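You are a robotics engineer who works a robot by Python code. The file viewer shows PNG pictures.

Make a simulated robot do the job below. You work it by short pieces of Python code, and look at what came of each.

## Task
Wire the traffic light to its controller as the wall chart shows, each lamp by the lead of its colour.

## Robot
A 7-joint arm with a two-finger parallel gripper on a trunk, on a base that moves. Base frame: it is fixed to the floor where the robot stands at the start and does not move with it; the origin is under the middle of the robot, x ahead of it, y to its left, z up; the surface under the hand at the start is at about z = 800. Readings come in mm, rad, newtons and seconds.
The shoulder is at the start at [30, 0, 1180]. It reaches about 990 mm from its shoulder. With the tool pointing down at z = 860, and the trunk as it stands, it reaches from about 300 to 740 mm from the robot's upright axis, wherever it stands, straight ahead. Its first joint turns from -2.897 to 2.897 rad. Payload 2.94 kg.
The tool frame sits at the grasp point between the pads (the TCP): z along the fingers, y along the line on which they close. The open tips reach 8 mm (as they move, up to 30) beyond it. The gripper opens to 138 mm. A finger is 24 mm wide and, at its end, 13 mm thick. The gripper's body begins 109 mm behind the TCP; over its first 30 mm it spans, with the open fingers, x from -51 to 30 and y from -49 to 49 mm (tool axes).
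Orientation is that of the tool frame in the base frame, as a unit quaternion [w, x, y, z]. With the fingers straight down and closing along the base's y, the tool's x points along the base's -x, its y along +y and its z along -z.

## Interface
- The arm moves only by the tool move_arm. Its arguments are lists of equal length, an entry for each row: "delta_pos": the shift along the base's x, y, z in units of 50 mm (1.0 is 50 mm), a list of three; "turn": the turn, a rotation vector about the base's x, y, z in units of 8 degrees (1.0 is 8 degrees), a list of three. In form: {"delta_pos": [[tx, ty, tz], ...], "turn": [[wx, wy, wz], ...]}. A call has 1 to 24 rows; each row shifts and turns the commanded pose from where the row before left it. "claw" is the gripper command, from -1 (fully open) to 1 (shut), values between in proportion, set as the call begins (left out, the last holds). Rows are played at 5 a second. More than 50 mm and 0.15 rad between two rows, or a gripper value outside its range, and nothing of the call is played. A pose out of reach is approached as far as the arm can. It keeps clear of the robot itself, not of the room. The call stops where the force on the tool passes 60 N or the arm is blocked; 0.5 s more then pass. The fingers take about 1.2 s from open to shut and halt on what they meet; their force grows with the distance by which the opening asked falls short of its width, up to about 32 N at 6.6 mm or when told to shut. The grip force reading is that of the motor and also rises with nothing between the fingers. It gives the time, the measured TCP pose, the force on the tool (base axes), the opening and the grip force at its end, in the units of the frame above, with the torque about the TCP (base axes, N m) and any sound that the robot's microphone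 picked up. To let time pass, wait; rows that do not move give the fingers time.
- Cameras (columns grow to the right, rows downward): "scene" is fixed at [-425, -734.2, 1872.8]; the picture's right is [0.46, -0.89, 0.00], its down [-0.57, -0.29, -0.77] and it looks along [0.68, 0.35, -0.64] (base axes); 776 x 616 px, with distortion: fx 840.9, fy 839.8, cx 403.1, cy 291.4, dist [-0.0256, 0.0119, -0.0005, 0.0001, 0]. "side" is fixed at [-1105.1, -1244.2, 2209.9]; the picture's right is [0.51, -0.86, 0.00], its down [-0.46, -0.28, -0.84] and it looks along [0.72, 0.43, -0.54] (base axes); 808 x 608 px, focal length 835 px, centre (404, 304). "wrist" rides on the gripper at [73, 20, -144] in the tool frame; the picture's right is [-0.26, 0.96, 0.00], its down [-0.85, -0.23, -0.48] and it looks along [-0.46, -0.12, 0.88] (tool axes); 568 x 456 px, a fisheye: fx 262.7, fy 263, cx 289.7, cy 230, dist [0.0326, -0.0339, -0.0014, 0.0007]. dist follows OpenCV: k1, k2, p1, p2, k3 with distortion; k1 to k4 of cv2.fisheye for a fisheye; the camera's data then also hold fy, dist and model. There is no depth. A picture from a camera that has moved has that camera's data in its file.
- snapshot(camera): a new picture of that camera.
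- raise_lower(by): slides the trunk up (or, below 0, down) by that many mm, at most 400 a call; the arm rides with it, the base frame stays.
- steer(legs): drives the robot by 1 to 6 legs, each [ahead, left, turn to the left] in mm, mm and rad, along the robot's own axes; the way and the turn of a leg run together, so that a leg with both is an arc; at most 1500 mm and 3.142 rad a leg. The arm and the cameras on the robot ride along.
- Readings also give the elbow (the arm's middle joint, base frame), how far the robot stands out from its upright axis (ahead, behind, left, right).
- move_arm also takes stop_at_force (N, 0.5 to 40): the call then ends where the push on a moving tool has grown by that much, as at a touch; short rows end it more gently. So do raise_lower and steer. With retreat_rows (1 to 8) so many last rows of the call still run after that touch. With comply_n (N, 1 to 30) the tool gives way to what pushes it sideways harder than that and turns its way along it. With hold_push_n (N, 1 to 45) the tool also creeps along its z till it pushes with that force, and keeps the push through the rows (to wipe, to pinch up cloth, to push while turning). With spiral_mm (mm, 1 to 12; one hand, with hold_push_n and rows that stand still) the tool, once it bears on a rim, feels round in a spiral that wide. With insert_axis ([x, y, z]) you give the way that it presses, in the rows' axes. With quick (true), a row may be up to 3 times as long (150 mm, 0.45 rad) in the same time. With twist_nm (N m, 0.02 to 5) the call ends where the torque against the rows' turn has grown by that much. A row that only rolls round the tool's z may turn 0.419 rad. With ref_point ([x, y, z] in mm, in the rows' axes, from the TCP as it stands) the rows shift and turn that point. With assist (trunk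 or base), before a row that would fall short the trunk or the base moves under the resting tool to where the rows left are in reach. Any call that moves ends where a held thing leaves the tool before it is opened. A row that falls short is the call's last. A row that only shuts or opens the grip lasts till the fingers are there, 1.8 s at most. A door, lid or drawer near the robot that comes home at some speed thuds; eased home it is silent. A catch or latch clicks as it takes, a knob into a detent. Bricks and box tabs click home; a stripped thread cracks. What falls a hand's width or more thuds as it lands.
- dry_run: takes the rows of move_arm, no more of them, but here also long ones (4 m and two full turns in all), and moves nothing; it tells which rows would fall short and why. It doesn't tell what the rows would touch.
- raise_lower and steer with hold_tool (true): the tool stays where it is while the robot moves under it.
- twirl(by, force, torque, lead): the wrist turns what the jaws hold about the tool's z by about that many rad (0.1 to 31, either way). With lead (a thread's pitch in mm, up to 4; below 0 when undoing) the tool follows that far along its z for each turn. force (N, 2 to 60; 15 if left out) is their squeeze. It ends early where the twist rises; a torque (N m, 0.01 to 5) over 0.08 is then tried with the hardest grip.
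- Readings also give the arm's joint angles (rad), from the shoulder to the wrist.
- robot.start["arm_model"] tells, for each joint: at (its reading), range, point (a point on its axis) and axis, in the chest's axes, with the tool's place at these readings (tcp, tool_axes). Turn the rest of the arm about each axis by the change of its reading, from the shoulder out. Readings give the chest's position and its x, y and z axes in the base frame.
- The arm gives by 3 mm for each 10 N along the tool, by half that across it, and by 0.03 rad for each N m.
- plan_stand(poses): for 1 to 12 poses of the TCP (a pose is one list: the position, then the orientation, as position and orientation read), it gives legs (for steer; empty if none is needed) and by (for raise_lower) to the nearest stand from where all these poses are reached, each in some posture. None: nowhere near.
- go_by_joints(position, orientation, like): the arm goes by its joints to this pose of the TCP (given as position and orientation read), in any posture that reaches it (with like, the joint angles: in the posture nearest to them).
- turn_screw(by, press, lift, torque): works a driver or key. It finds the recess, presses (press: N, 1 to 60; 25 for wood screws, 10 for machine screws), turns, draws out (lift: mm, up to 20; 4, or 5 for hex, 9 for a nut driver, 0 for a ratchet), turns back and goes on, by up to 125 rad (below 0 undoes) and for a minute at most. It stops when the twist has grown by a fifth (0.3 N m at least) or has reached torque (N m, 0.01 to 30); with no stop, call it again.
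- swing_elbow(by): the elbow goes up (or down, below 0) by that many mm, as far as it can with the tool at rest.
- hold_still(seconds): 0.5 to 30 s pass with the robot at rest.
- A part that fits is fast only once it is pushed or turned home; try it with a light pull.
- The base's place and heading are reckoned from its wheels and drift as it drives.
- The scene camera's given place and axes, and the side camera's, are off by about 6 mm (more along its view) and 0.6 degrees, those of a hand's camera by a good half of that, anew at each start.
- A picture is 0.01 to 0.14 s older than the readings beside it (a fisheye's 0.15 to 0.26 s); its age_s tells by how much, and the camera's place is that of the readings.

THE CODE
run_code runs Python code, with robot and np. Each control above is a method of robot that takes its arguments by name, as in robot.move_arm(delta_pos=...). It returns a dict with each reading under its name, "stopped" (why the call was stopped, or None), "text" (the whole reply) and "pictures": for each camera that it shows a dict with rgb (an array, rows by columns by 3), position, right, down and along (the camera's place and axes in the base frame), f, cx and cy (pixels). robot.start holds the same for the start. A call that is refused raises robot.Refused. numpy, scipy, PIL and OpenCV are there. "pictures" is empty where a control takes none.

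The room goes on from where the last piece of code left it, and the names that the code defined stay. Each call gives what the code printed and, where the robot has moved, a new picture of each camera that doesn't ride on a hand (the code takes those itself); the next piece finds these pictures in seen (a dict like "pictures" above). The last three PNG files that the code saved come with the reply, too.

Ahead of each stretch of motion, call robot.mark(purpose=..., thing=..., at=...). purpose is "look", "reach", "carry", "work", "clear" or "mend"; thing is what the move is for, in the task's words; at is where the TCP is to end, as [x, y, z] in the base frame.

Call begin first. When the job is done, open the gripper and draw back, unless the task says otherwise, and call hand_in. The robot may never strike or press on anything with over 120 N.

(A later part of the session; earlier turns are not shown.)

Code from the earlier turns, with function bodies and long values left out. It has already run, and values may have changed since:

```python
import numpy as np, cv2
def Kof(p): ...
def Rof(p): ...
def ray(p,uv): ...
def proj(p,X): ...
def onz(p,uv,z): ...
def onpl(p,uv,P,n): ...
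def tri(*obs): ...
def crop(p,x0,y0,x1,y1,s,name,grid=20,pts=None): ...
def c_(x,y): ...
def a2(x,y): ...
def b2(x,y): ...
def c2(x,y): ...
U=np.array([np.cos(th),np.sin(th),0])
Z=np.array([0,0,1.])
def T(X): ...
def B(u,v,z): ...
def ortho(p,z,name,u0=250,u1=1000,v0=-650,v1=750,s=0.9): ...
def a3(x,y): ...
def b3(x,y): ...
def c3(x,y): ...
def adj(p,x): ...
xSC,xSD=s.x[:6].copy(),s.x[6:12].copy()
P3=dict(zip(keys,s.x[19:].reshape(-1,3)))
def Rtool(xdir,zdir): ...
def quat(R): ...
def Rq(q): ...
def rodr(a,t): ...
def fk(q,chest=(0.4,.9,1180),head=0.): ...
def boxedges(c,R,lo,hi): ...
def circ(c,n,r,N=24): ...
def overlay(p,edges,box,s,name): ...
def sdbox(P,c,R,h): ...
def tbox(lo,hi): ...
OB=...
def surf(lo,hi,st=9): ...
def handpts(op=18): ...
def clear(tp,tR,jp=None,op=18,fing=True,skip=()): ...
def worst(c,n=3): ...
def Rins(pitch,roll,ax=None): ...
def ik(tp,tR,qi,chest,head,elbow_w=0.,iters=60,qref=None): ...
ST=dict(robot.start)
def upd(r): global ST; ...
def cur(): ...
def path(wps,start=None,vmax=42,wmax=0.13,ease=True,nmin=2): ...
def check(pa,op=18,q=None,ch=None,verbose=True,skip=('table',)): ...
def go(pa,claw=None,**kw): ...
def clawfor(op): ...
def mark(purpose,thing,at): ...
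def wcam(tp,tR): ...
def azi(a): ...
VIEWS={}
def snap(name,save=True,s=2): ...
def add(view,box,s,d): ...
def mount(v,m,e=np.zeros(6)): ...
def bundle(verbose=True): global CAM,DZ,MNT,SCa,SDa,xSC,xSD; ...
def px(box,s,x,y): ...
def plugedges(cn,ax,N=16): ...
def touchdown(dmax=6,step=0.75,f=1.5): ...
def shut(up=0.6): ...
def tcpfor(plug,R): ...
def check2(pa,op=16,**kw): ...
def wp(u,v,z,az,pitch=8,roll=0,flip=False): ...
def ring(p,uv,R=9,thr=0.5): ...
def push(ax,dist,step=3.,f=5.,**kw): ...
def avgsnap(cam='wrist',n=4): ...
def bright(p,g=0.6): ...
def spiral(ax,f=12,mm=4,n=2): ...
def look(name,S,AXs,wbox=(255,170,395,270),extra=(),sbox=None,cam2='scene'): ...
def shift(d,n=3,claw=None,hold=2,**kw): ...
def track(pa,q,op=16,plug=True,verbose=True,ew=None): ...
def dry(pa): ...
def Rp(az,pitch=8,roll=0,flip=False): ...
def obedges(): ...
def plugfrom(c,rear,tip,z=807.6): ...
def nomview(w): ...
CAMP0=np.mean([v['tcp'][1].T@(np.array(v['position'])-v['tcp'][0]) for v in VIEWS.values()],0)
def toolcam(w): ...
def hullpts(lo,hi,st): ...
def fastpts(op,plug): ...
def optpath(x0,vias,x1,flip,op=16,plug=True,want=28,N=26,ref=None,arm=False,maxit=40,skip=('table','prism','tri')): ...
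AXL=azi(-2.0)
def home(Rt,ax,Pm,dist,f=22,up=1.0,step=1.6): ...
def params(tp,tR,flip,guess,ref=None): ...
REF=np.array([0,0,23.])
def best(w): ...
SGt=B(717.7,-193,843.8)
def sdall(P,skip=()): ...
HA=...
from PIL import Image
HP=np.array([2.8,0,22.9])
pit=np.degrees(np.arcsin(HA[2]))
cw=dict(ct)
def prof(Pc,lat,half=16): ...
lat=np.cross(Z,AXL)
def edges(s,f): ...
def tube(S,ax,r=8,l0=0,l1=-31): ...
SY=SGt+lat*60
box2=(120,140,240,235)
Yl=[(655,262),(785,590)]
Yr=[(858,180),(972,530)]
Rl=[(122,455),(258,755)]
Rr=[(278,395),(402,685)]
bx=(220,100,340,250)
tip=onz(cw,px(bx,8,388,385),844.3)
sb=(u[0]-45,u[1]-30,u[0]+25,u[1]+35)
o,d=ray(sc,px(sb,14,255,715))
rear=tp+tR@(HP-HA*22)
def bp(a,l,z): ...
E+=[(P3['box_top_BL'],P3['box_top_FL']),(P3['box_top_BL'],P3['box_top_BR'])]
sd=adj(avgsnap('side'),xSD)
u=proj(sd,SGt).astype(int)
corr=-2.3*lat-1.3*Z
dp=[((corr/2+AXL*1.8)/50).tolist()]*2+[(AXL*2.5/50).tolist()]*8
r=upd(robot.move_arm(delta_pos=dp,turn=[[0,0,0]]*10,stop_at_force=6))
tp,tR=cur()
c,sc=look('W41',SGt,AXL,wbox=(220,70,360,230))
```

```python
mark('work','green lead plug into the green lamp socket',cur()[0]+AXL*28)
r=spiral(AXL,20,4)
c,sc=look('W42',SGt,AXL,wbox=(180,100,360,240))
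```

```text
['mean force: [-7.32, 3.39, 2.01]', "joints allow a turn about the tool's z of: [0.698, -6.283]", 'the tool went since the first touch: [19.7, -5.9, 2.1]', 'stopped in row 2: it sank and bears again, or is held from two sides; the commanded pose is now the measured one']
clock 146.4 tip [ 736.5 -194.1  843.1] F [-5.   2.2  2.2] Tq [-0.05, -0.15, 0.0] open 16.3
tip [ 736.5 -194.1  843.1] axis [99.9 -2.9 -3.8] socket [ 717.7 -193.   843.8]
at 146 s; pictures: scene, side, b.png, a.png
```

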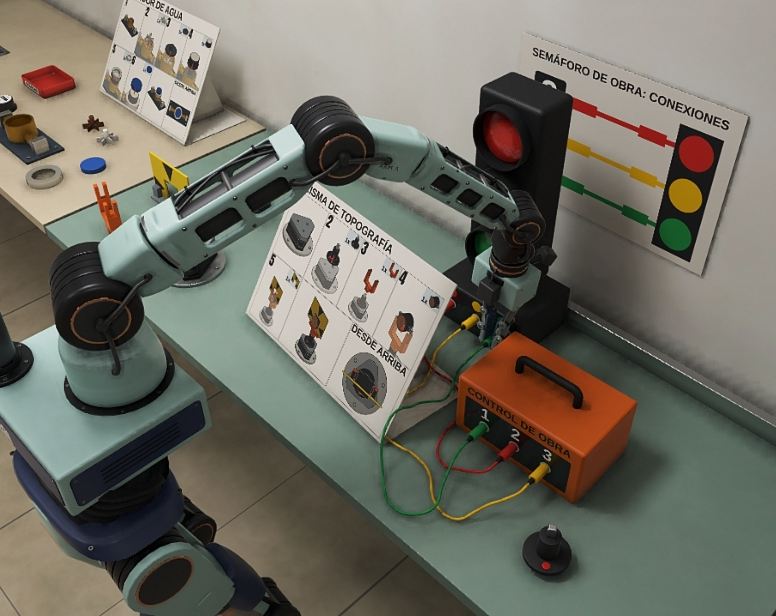

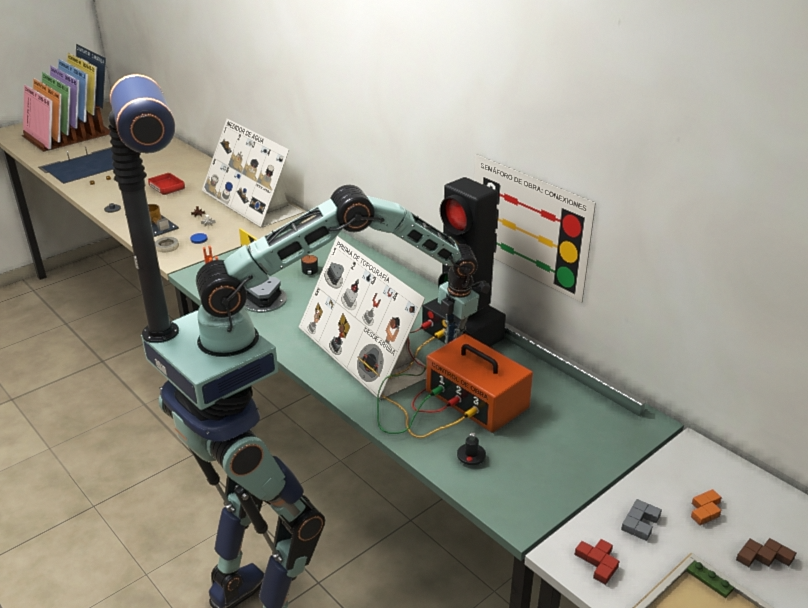

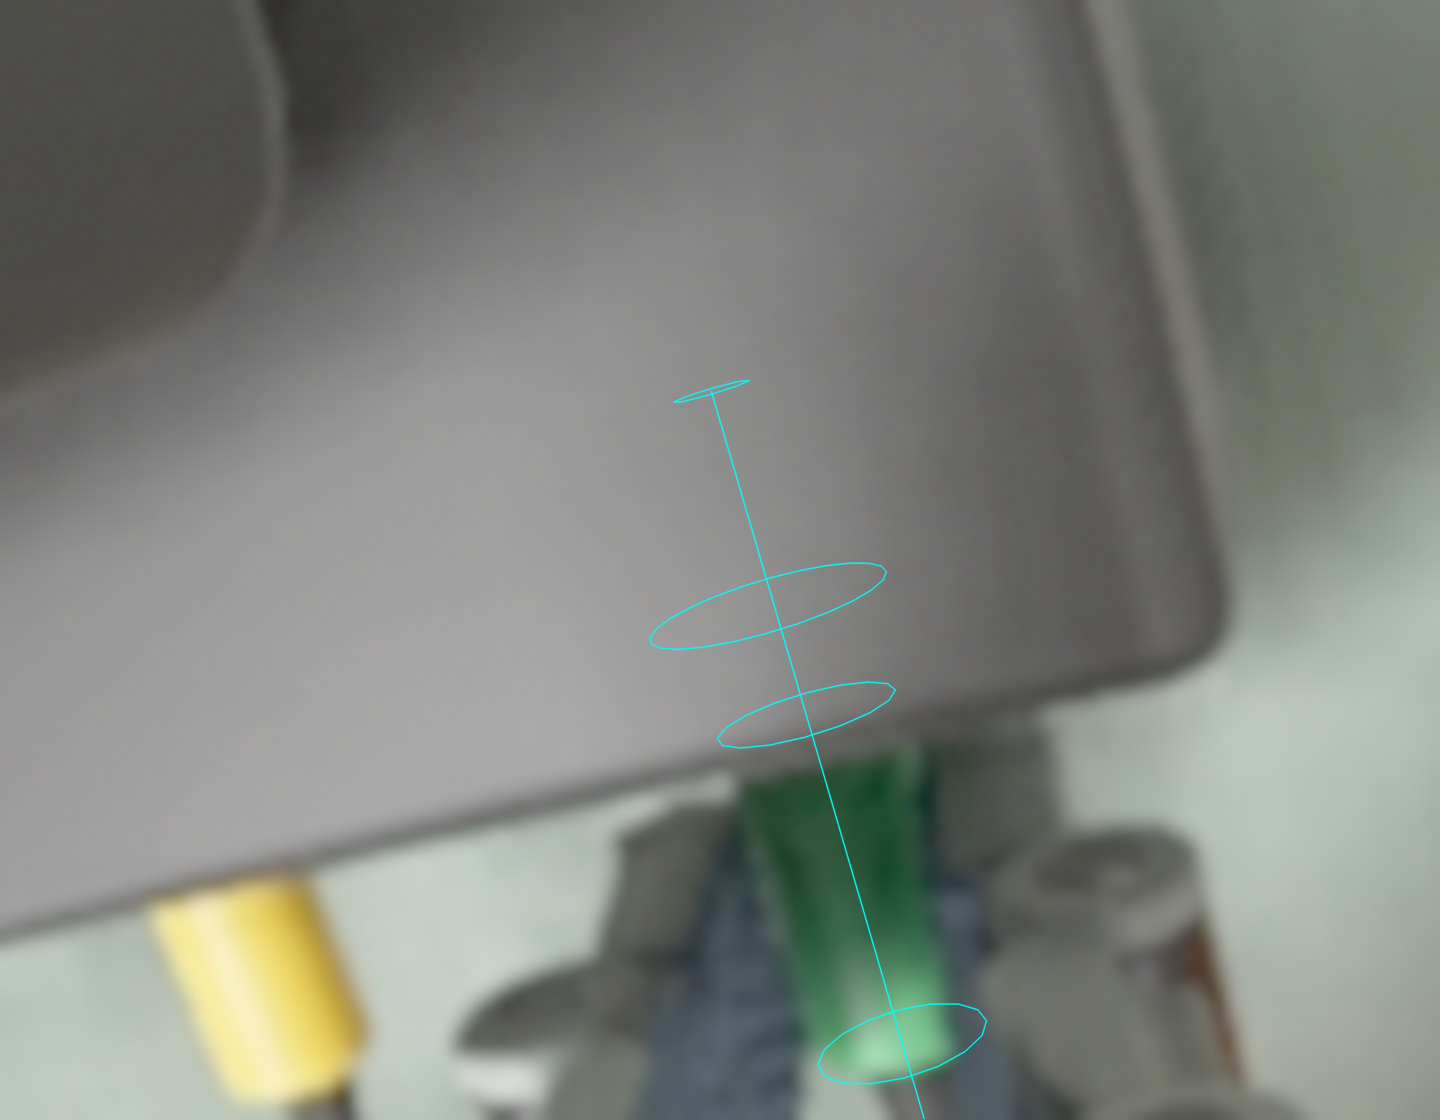

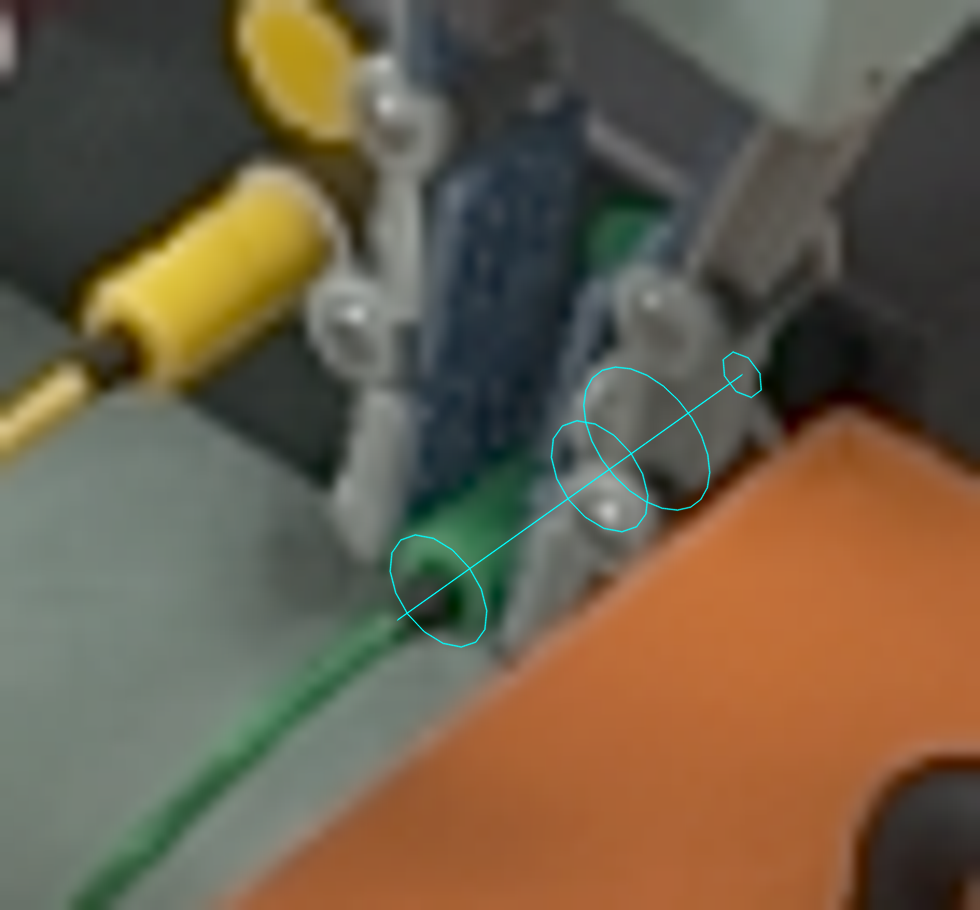

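```python
tp,tR=cur()
Rt=Rp(-2,pit,-7,True);Pm=tp+tR@(HP+HA*(45-14))
mark('work','green lead plug into the green lamp socket',tp+AXL*9)
r=home(Rt,AXL,Pm,20,f=20,up=1.0,step=2)
c,sc=look('W43',SGt,AXL,wbox=(140,120,360,260))
```

```text
stopped in row 10: the force on the tool changed by as much as was asked; the commanded pose now lies on the row's line, as far along as the tool got | tip [ 746.1 -194.5  845.4] axis [99.9 -3.3  0.5] F [-5.8  0.3  3.6] Tq [0.02, 0.05, -0.06] ['heard: snap']
tip [ 746.1 -194.5  845.4] axis [99.9 -3.3  0.5] socket [ 717.7 -193.   843.8]
at 149 s; pictures: scene, side, b.png, a.png
```

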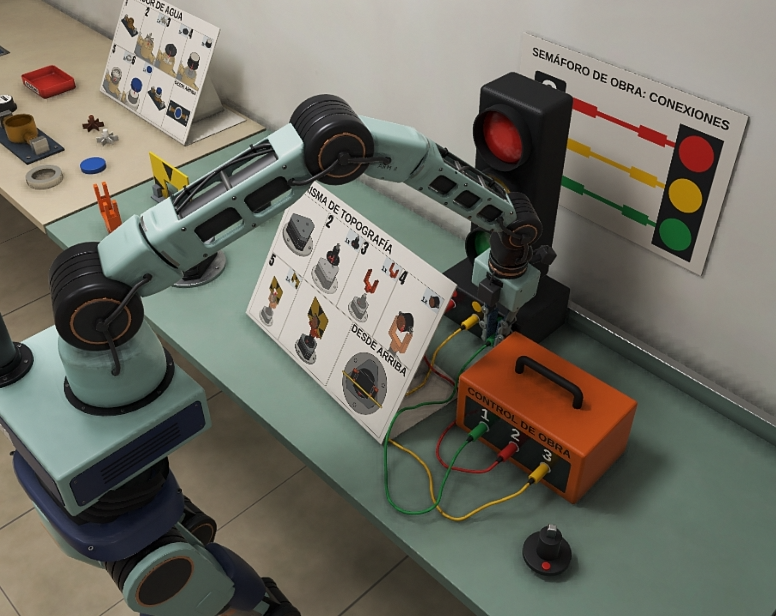

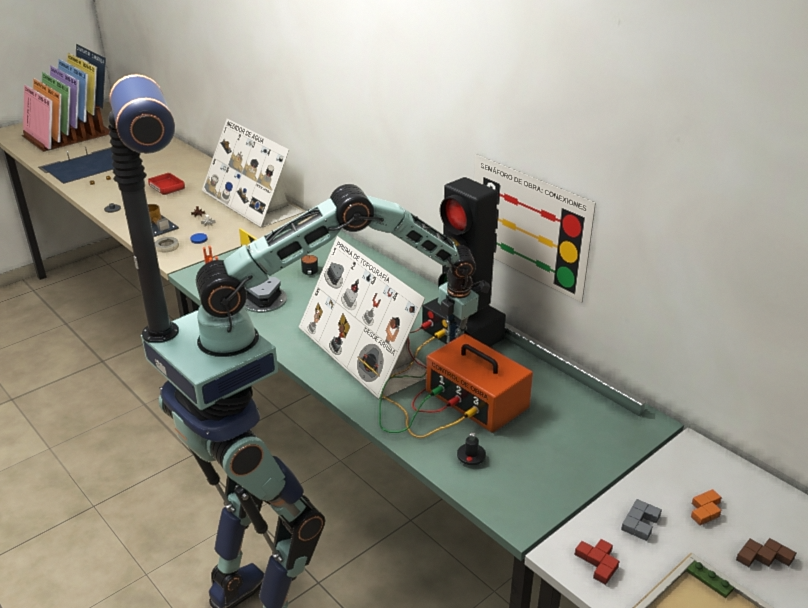

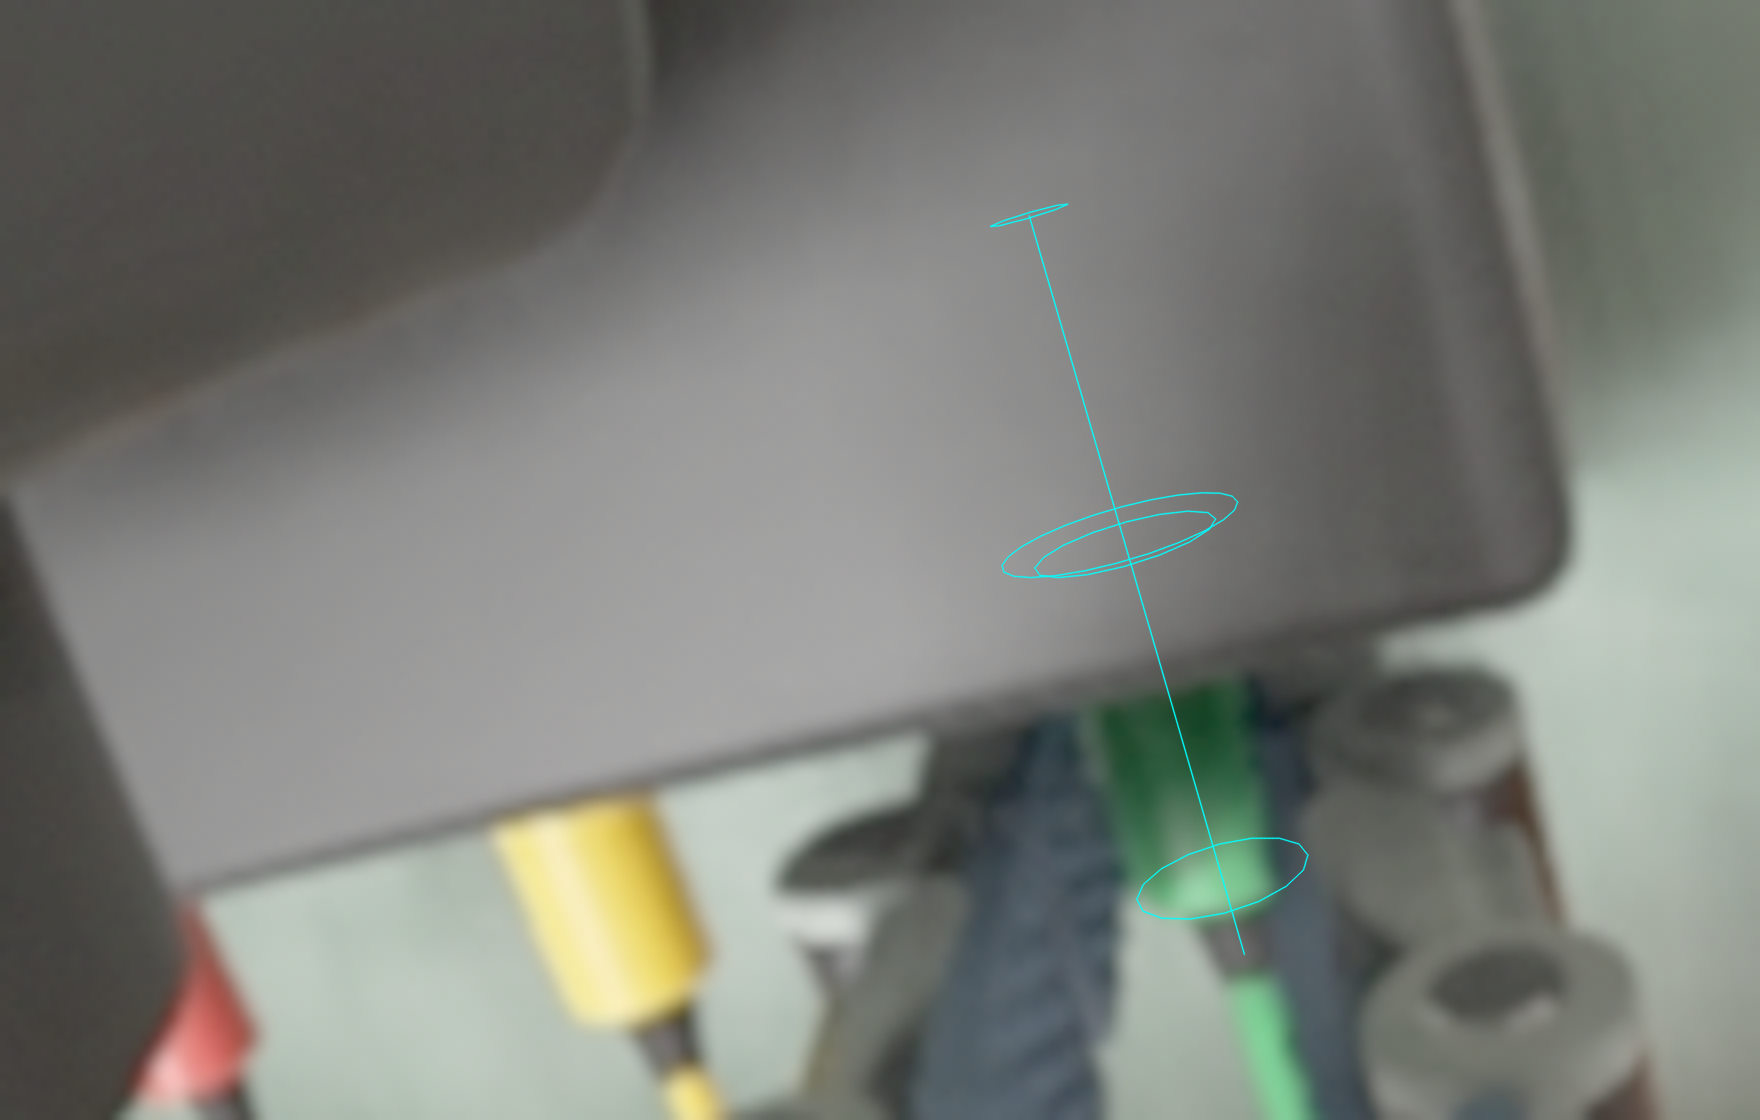

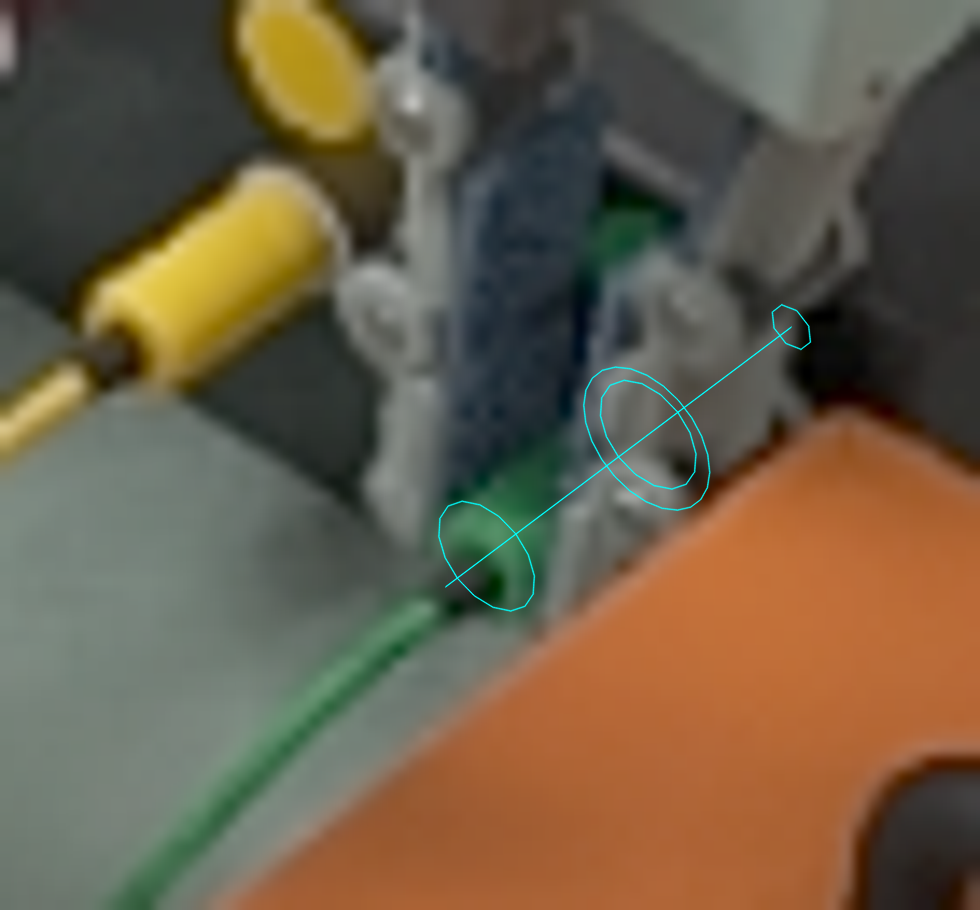

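```python
f=T(ST['force'])[0];tp,tR=cur()
d=-AXL*(0.62*(4-f))+Z*0.7
mark('work','green lead plug in the green lamp socket (light pull)',tp+d)
r=shift(d,2)
c,sc=look('W44',SGt,AXL,wbox=(140,120,360,260))
```

```text
None | tcp [ 695.9 -195.5  867.3] tip [ 746.  -194.4  845.7] F [ 6.6  0.9 -1.7] ['mean force: [6.49, -1.04, -1.73]'] open 16.3
tip [ 746.  -194.4  845.7] axis [99.9 -3.1  1.6] socket [ 717.7 -193.   843.8]
at 150 s; pictures: scene, side, b.png, a.png
```

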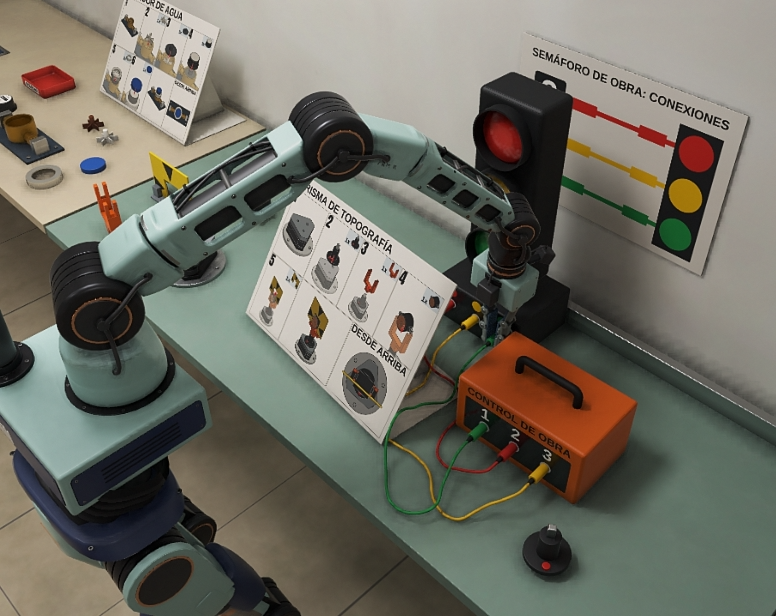

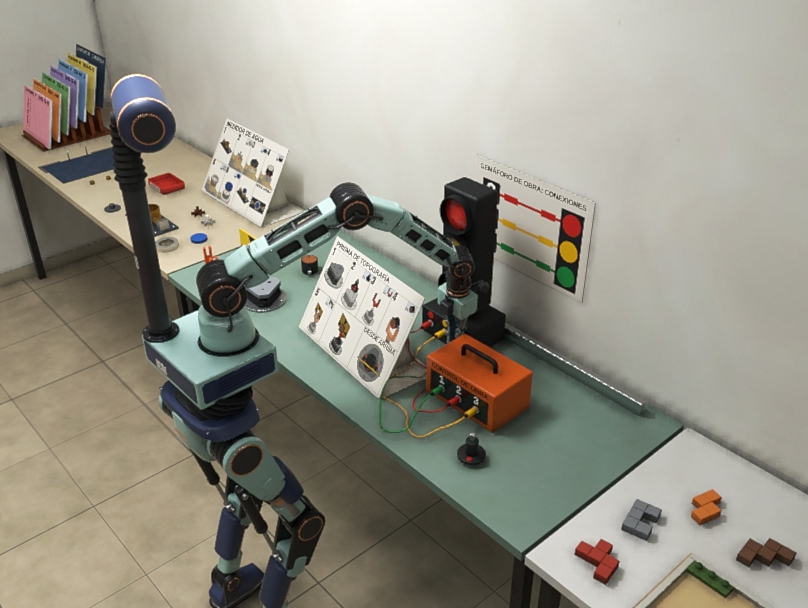

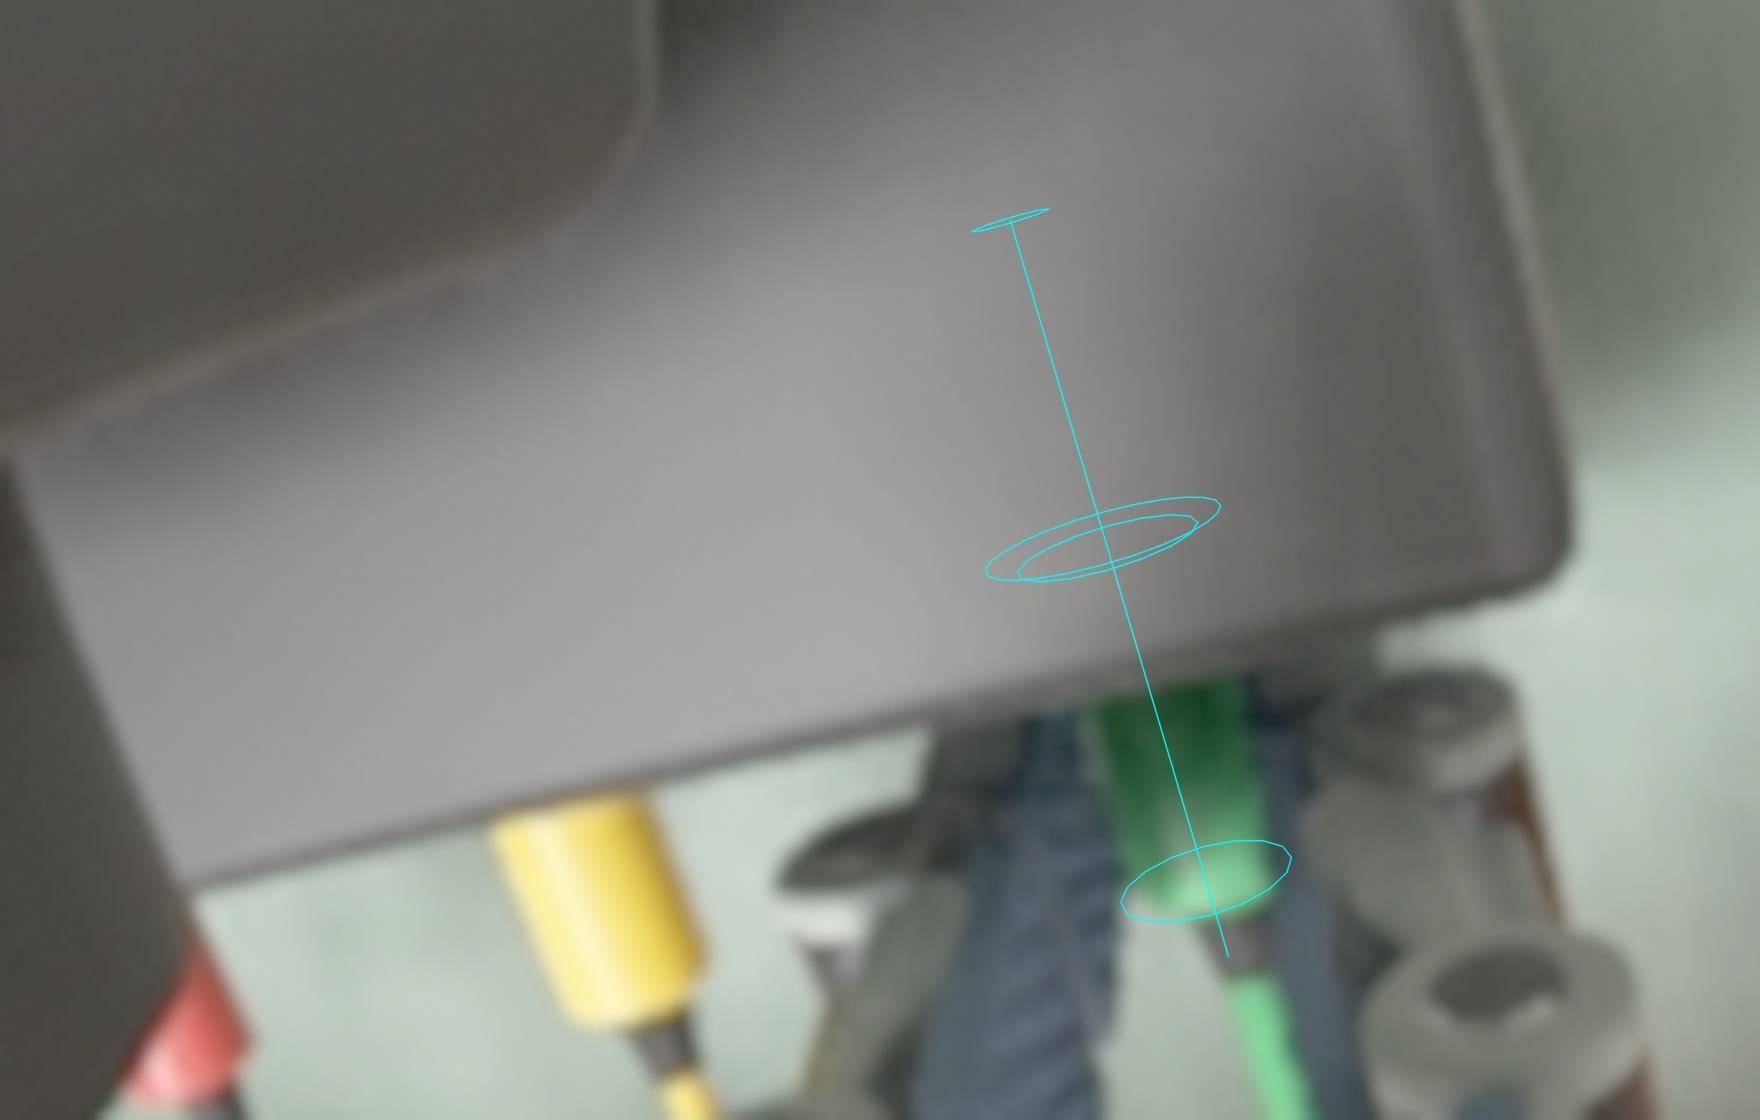

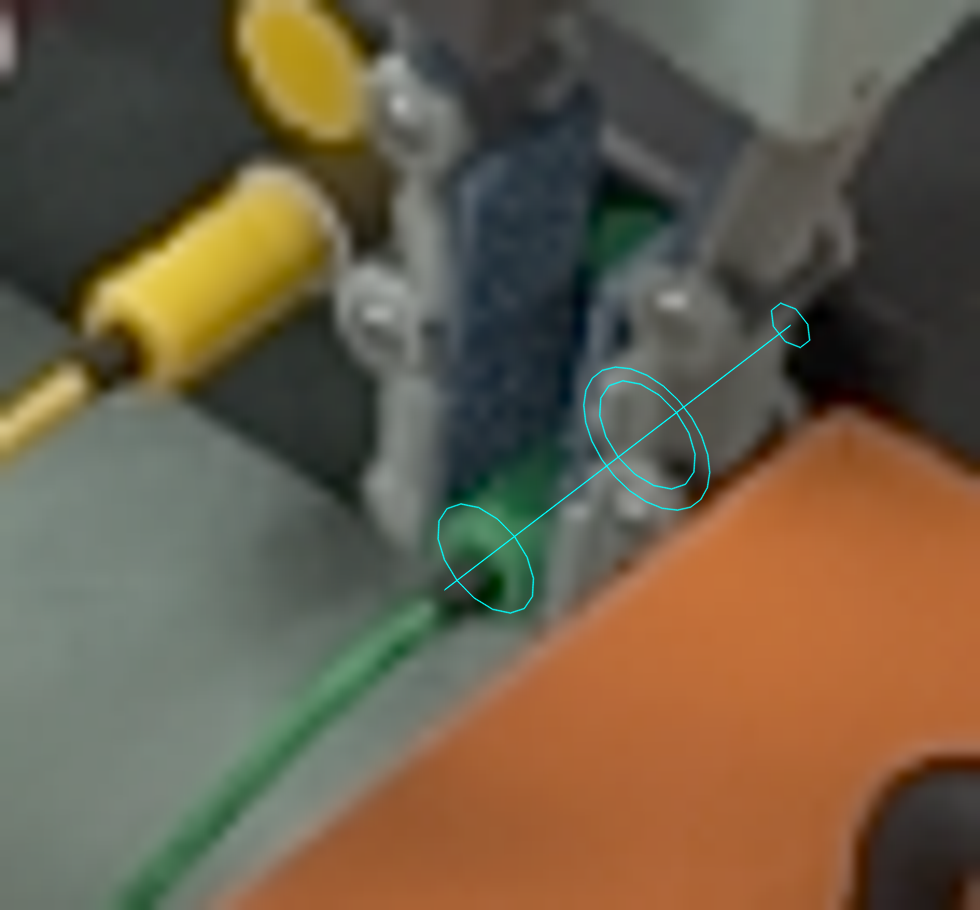

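```python
OB['gplugL']=(SGt-AXL*24,OB['yplugL'][1],OB['yplugL'][2])
tp,tR=cur()
p0=tp+AXL*0.5;R0=rodr(np.cross(Z,AXL),np.radians(0.7))@tR
print(params(p0,R0,True,[-2,5,-7],REF),worst(clear(p0,R0,None,26),5))
p1=p0-R0[:,2]*32-U*9
xs=params(p1,R0,True,[-2,5,-7],REF);print(xs,worst(clear(p1,R0,None,26),5))
xe=np.array([500,-345,1075,10,0,-5.])
wo,vv=optpath(xs,[(655,-205,940,2,0,-13),(610,-250,1000,8,-3,-15),(555,-305,1045,10,-2,-10)],xe,True,op=26,plug=False,want=32,N=30,ref=REF)
wout=[(p1,R0)]+wo
pa=path(wout,start=(p0,R0),vmax=30)
q,m=track(pa,np.array(ST['joint angles']),op=26,plug=False);print(m)
for i,(p_,R_) in enumerate(zip(pa['P'],pa['R'])): print(i,worst(clear(p_,R_,None,138),2))
```

```text
[ 698.5 -192.9  844.6   -1.8    5.1   -6.9] [('fing-gplugL', 3), ('fing-base', 6), ('fing-ctl', 12), ('cam-col', 17), ('body-visor', 18)]
[ 686.5 -196.6  876.2   -1.8    5.1   -6.9] [('fing-ctl', 12), ('fing-gplugL', 17), ('fing-base', 20), ('cam-col', 22), ('body-visor', 30)]
cost 37.11458242846872 vias [[649.0, -192.0, 965.0, -8.0, 4.0, -15.0], [612.0, -253.0, 1001.0, -2.0, 2.0, -13.0], [558.0, -301.0, 1038.0, 4.0, 1.0, -9.0]]
0 [ 696. -196.  867.] [('fing-gplugL', 3), ('fing-base', 6), ('fing-ctl', 12)] q [ 0.39  1.03 -0.01  1.26  0.21  0.83  2.62] 
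1 [ 691. -199.  882.] [('fing-gplugL', 2), ('fing-ctl', 11), ('fing-base', 12)] q [ 0.4   0.99 -0.01  1.28  0.21  0.84  2.61] 
2 [ 680. -197.  909.] [('fing-ctl', 15), ('fing-base', 24), ('cam-col', 25)] q [ 0.41  0.92 -0.    1.33  0.22  0.87  2.61] 
3 [ 670. -193.  936.] [('fing-ctl', 29), ('cam-col', 35), ('fing-base', 40)] q [0.44 0.86 0.01 1.37 0.25 0.92 2.62] 
4 [ 659. -192.  963.] [('body-card', 32), ('fing-ctl', 40), ('cam-col', 49)] q [0.47 0.81 0.02 1.39 0.28 0.97 2.62] 
5 [ 646. -199.  988.] [('body-card', 42), ('fing-ctl', 51), ('fing-card', 58)] q [0.51 0.76 0.03 1.4  0.29 1.03 2.61] 
6 [ 633. -218. 1006.] [('fing-card', 49), ('fing-ctl', 59), ('body-card', 60)] q [0.54 0.75 0.02 1.37 0.27 1.1  2.58] 
7 [ 621. -242. 1016.] [('fing-card', 39), ('fing-handle', 54), ('fing-ctl', 68)] q [0.56 0.75 0.01 1.33 0.24 1.16 2.53] 
8 [ 606. -265. 1027.] [('fing-card', 32), ('fing-handle', 44), ('fing-ctl', 80)] q [ 0.59  0.74 -0.    1.3   0.2   1.2   2.47] 
9 [ 588. -283. 1040.] [('fing-card', 37), ('fing-handle', 52), ('fing-ctl', 93)] q [ 0.62  0.72 -0.01  1.31  0.17  1.22  2.41] 
10 [ 567. -299. 1054.] [('fing-card', 51), ('fing-handle', 68), ('fing-ctl', 108)] q [ 0.64  0.68 -0.02  1.33  0.15  1.24  2.35] 
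11 [ 546. -313. 1068.] [('fing-card', 66), ('fing-handle', 89), ('fing-ctl', 123)] q [ 0.67  0.64 -0.02  1.36  0.13  1.25  2.29] 
12 [ 525. -328. 1082.] [('fing-card', 87), ('fing-handle', 111), ('fing-ctl', 137)] q [ 0.7   0.6  -0.03  1.38  0.1   1.25  2.23] 
13 [ 509. -341. 1093.] [('fing-card', 106), ('fing-handle', 129), ('fing-ctl', 148)] q [ 0.72  0.57 -0.03  1.39  0.08  1.26  2.17] 
14 [ 500. -347. 1098.] [('fing-card', 116), ('fing-handle', 138), ('fing-ctl', 154)] q [ 0.73  0.56 -0.04  1.4   0.07  1.26  2.15] 
2.2427208804275294
0 [('fing-ctl', -6), ('fing-yplugL', 0)]
1 [('fing-ctl', -10), ('fing-yplugL', 9)]
2 [('fing-ctl', -13), ('fing-base', 24)]
3 [('fing-ctl', -18), ('fing-handle', 32)]
4 [('fing-ctl', 2), ('fing-handle', 28)]
5 [('fing-ctl', 25), ('fing-handle', 25)]
6 [('fing-handle', 19), ('fing-ctl', 43)]
7 [('fing-handle', 13), ('fing-card', 37)]
8 [('fing-card', 21), ('fing-handle', 26)]
9 [('fing-card', 3), ('fing-handle', 41)]
10 [('fing-card', 2), ('fing-handle', 59)]
11 [('fing-card', 15), ('fing-handle', 79)]
12 [('fing-card', 42), ('fing-handle', 101)]
13 [('fing-card', 67), ('fing-handle', 119)]
14 [('fing-card', 79), ('fing-handle', 128)]
at 150 s; pictures: none, as the robot has not moved
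```

```python
mark('clear','green lead plug at the lamp',wout[-1][0])
r=shift(AXL*3,1,claw=clawfor(26),hold=2)
k=int(np.argmin([np.linalg.norm(T(w_[0])-[575,-293,1049]) for w_ in wout]))
tp,tR=cur();print(T(tp-p0),r['opening'])
if r['opening']>22 and not r['stopped']:
    pa=path(wout[:k+1],vmax=30);r=go(pa)
    VIEWS['W45']=avgsnap()
    if not r['stopped']:
        pa=path(wout[k+1:],vmax=24);r=go(pa,claw=-1)
w=avgsnap();VIEWS['W46']=w
overlay(bright(mount(w,MNT),.6),[],(0,0,568,456),2,'b.png')
sc=avgsnap('scene');overlay(bright(sc),[],(360,260,640,540),5,'a.png')
```

```text
None | tcp [ 692.5 -195.5  866.2] tip [ 742.7 -194.4  844.6] F [-0.8  1.   0.7] ['mean force: [-0.58, 0.41, -0.47]'] open 25.5
[-3.8  0.  -1.1] 25.5
stopped None | T [ 576.9 -289.7 1047. ] err [-0.4  1.7 -0.1] rot [-0.1 -0.1 -0. ] F [-0.3  1.3  0.9] open 25.5 0.1 q [0.623, 0.696, -0.017, 1.319, 0.168, 1.23, 2.381] chest [86.2, 3.0, 1181.2]
["joints allow a turn about the tool's z of: [0.698, -6.109]"]
stopped None | T [ 500.7 -349.4 1098.9] err [ 0.3 -2.4  1. ] rot [ 0.   0.  -0.1] F [-0.5  0.1  0.2] open 138.0 0.1 q [0.719, 0.567, -0.059, 1.379, 0.084, 1.271, 2.142] chest [86.1, 3.2, 1181.2]
["joints allow a turn about the tool's z of: [1.047, -5.76]"]
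at 155 s; pictures: scene, side, b.png, a.png
```

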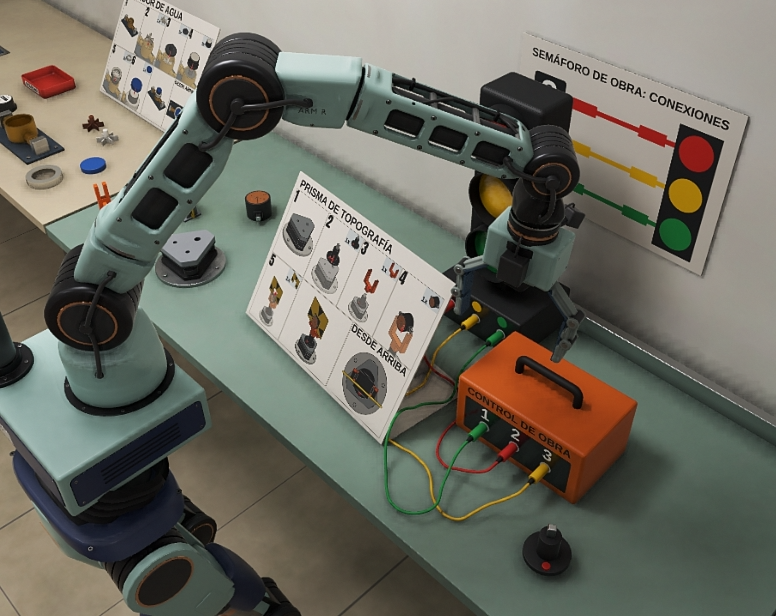

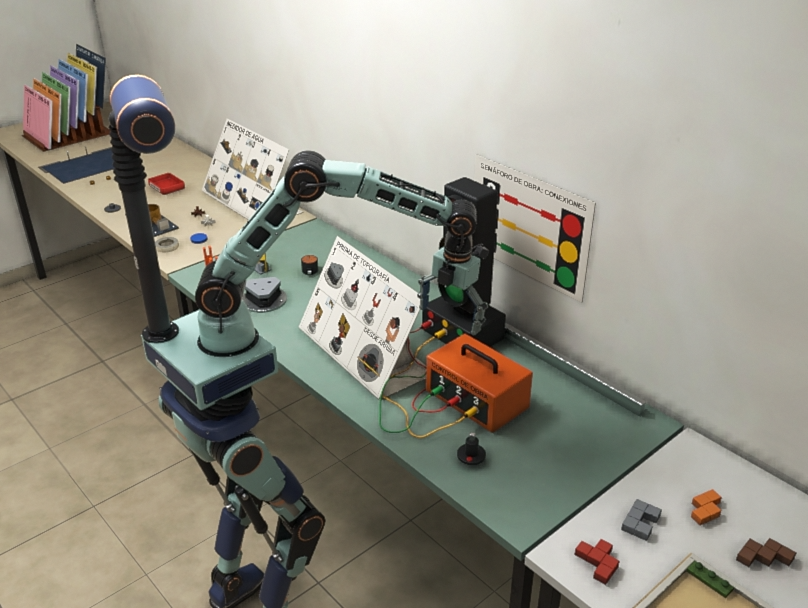

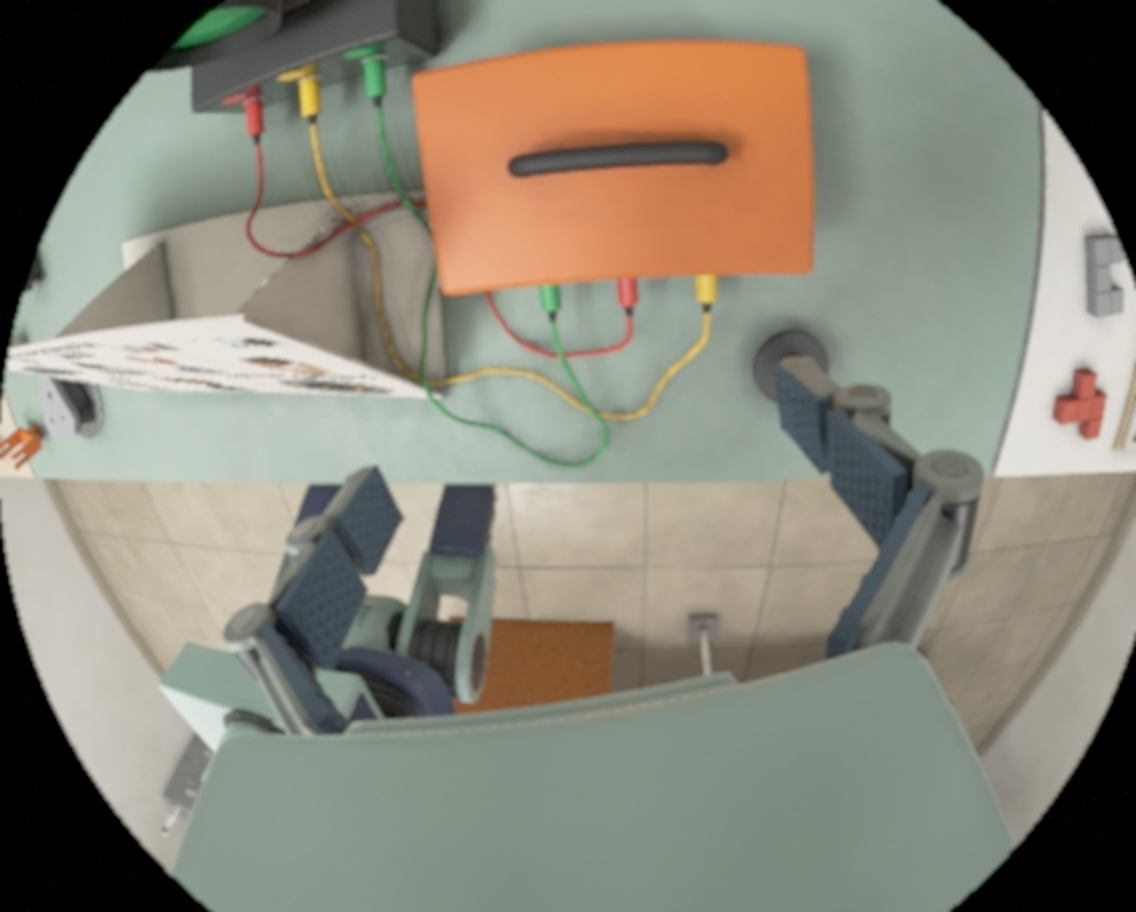

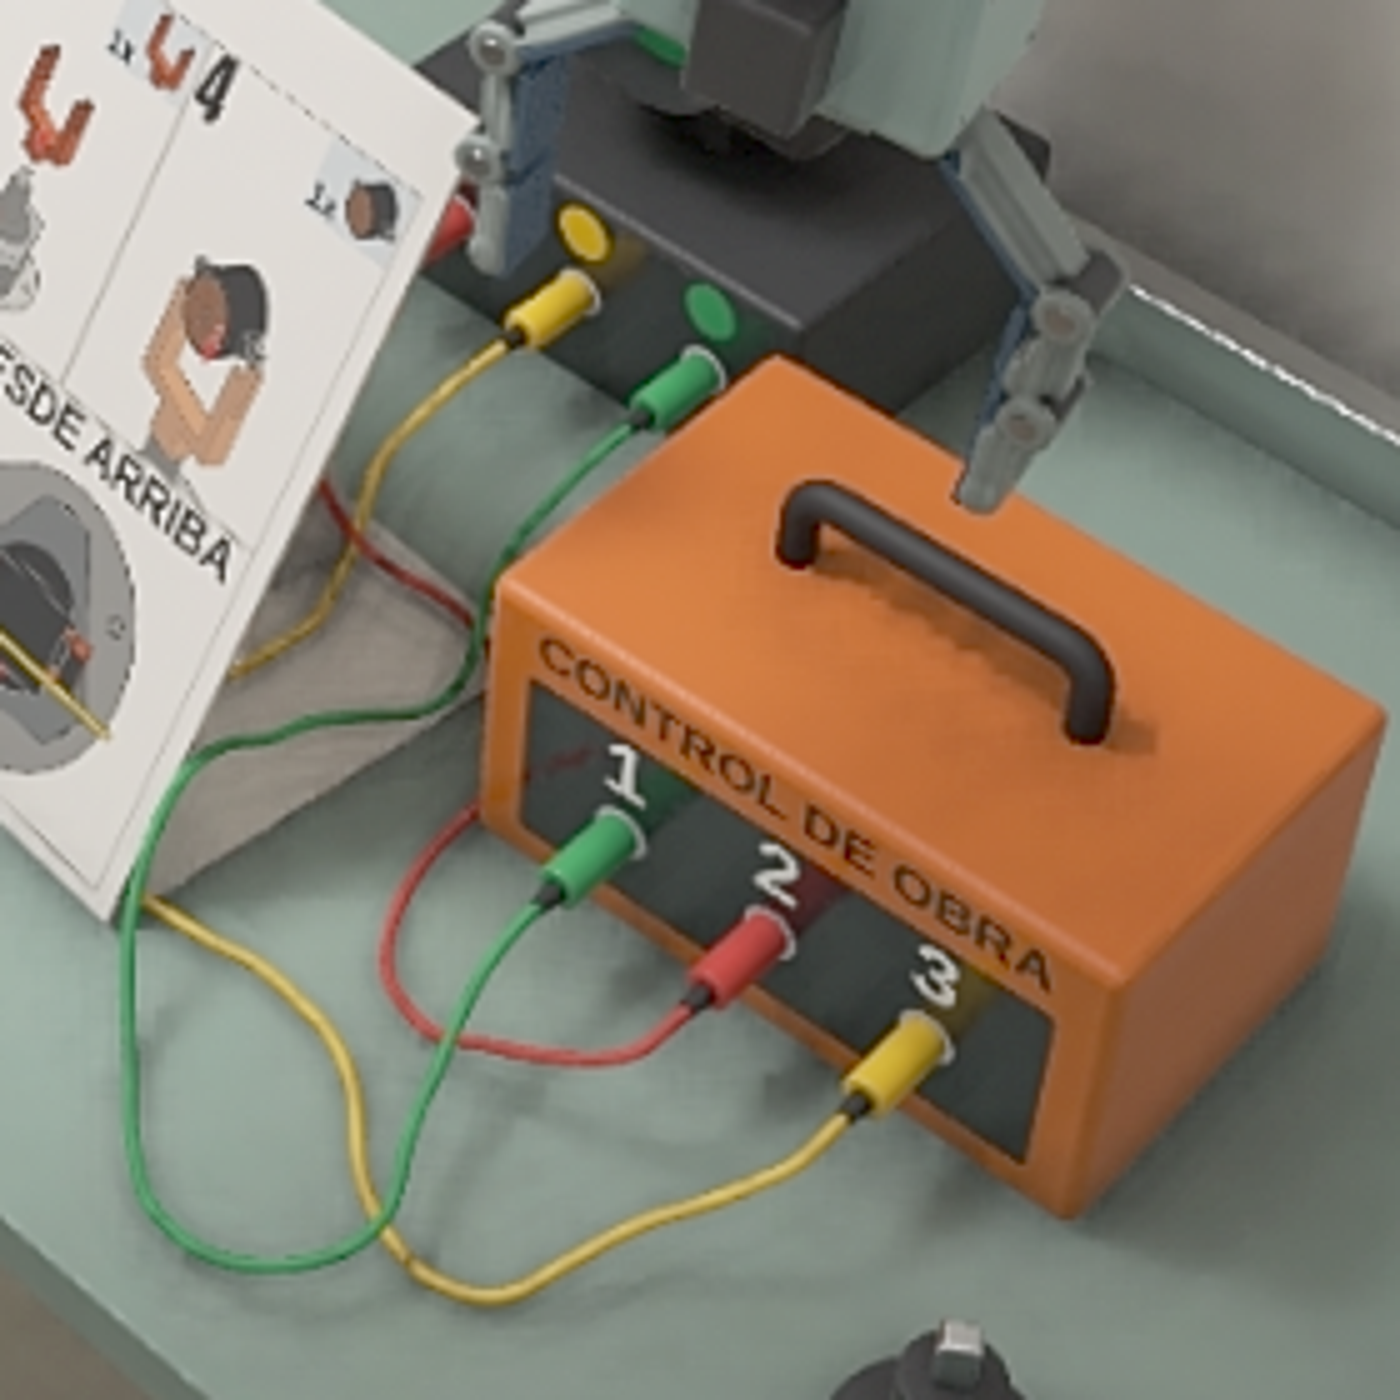

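```python
s0=robot.start['pictures']['side']['rgb'];s1=avgsnap('side')['rgb']
c0=robot.start['pictures']['scene']['rgb'];c1=avgsnap('scene')['rgb']
def ana(a,b):
    g=lambda x:cv2.cvtColor(x,cv2.COLOR_RGB2GRAY).astype(float)
    A,Bq=g(a),g(b);Bq*=np.median(A/(Bq+1e-3))
    return np.clip(np.dstack([A,Bq,Bq]),0,255).astype(np.uint8)
Image.fromarray(ana(c0,c1)).resize((1552,1232),Image.LANCZOS).save('a.png')
overlay(bright(mount(VIEWS['W45'],MNT),.6),[],(60,0,400,260),4,'b.png')
Image.fromarray(ana(s0,s1)).resize((1616,1216),Image.LANCZOS).save('c.png')
print(list(VIEWS.keys()))
print(worst(clear(*cur(),None,138),4))
```

```text
['w0', 'w1', 'w2', 'w3', 'w4', 'w5', 'w6', 'w7', 'w8', 'w9', 'w10', 'w11', 'w12', 'w13', 'w14', 'w15', 'w16', 'w18', 'w19', 'w20', 'w21', 'w22', 'w23', 'w24', 'w25', 'w26', 'w27', 'w28', 'w29', 'w30', 'w31', 'W40', 'W41', 'W42', 'W43', 'W44', 'W45', 'W46']
[('fing-card', 81), ('fing-handle', 129), ('fing-ctl', 150), ('fing-gusR', 161)]
at 155 s; pictures: a.png, b.png, c.png
```

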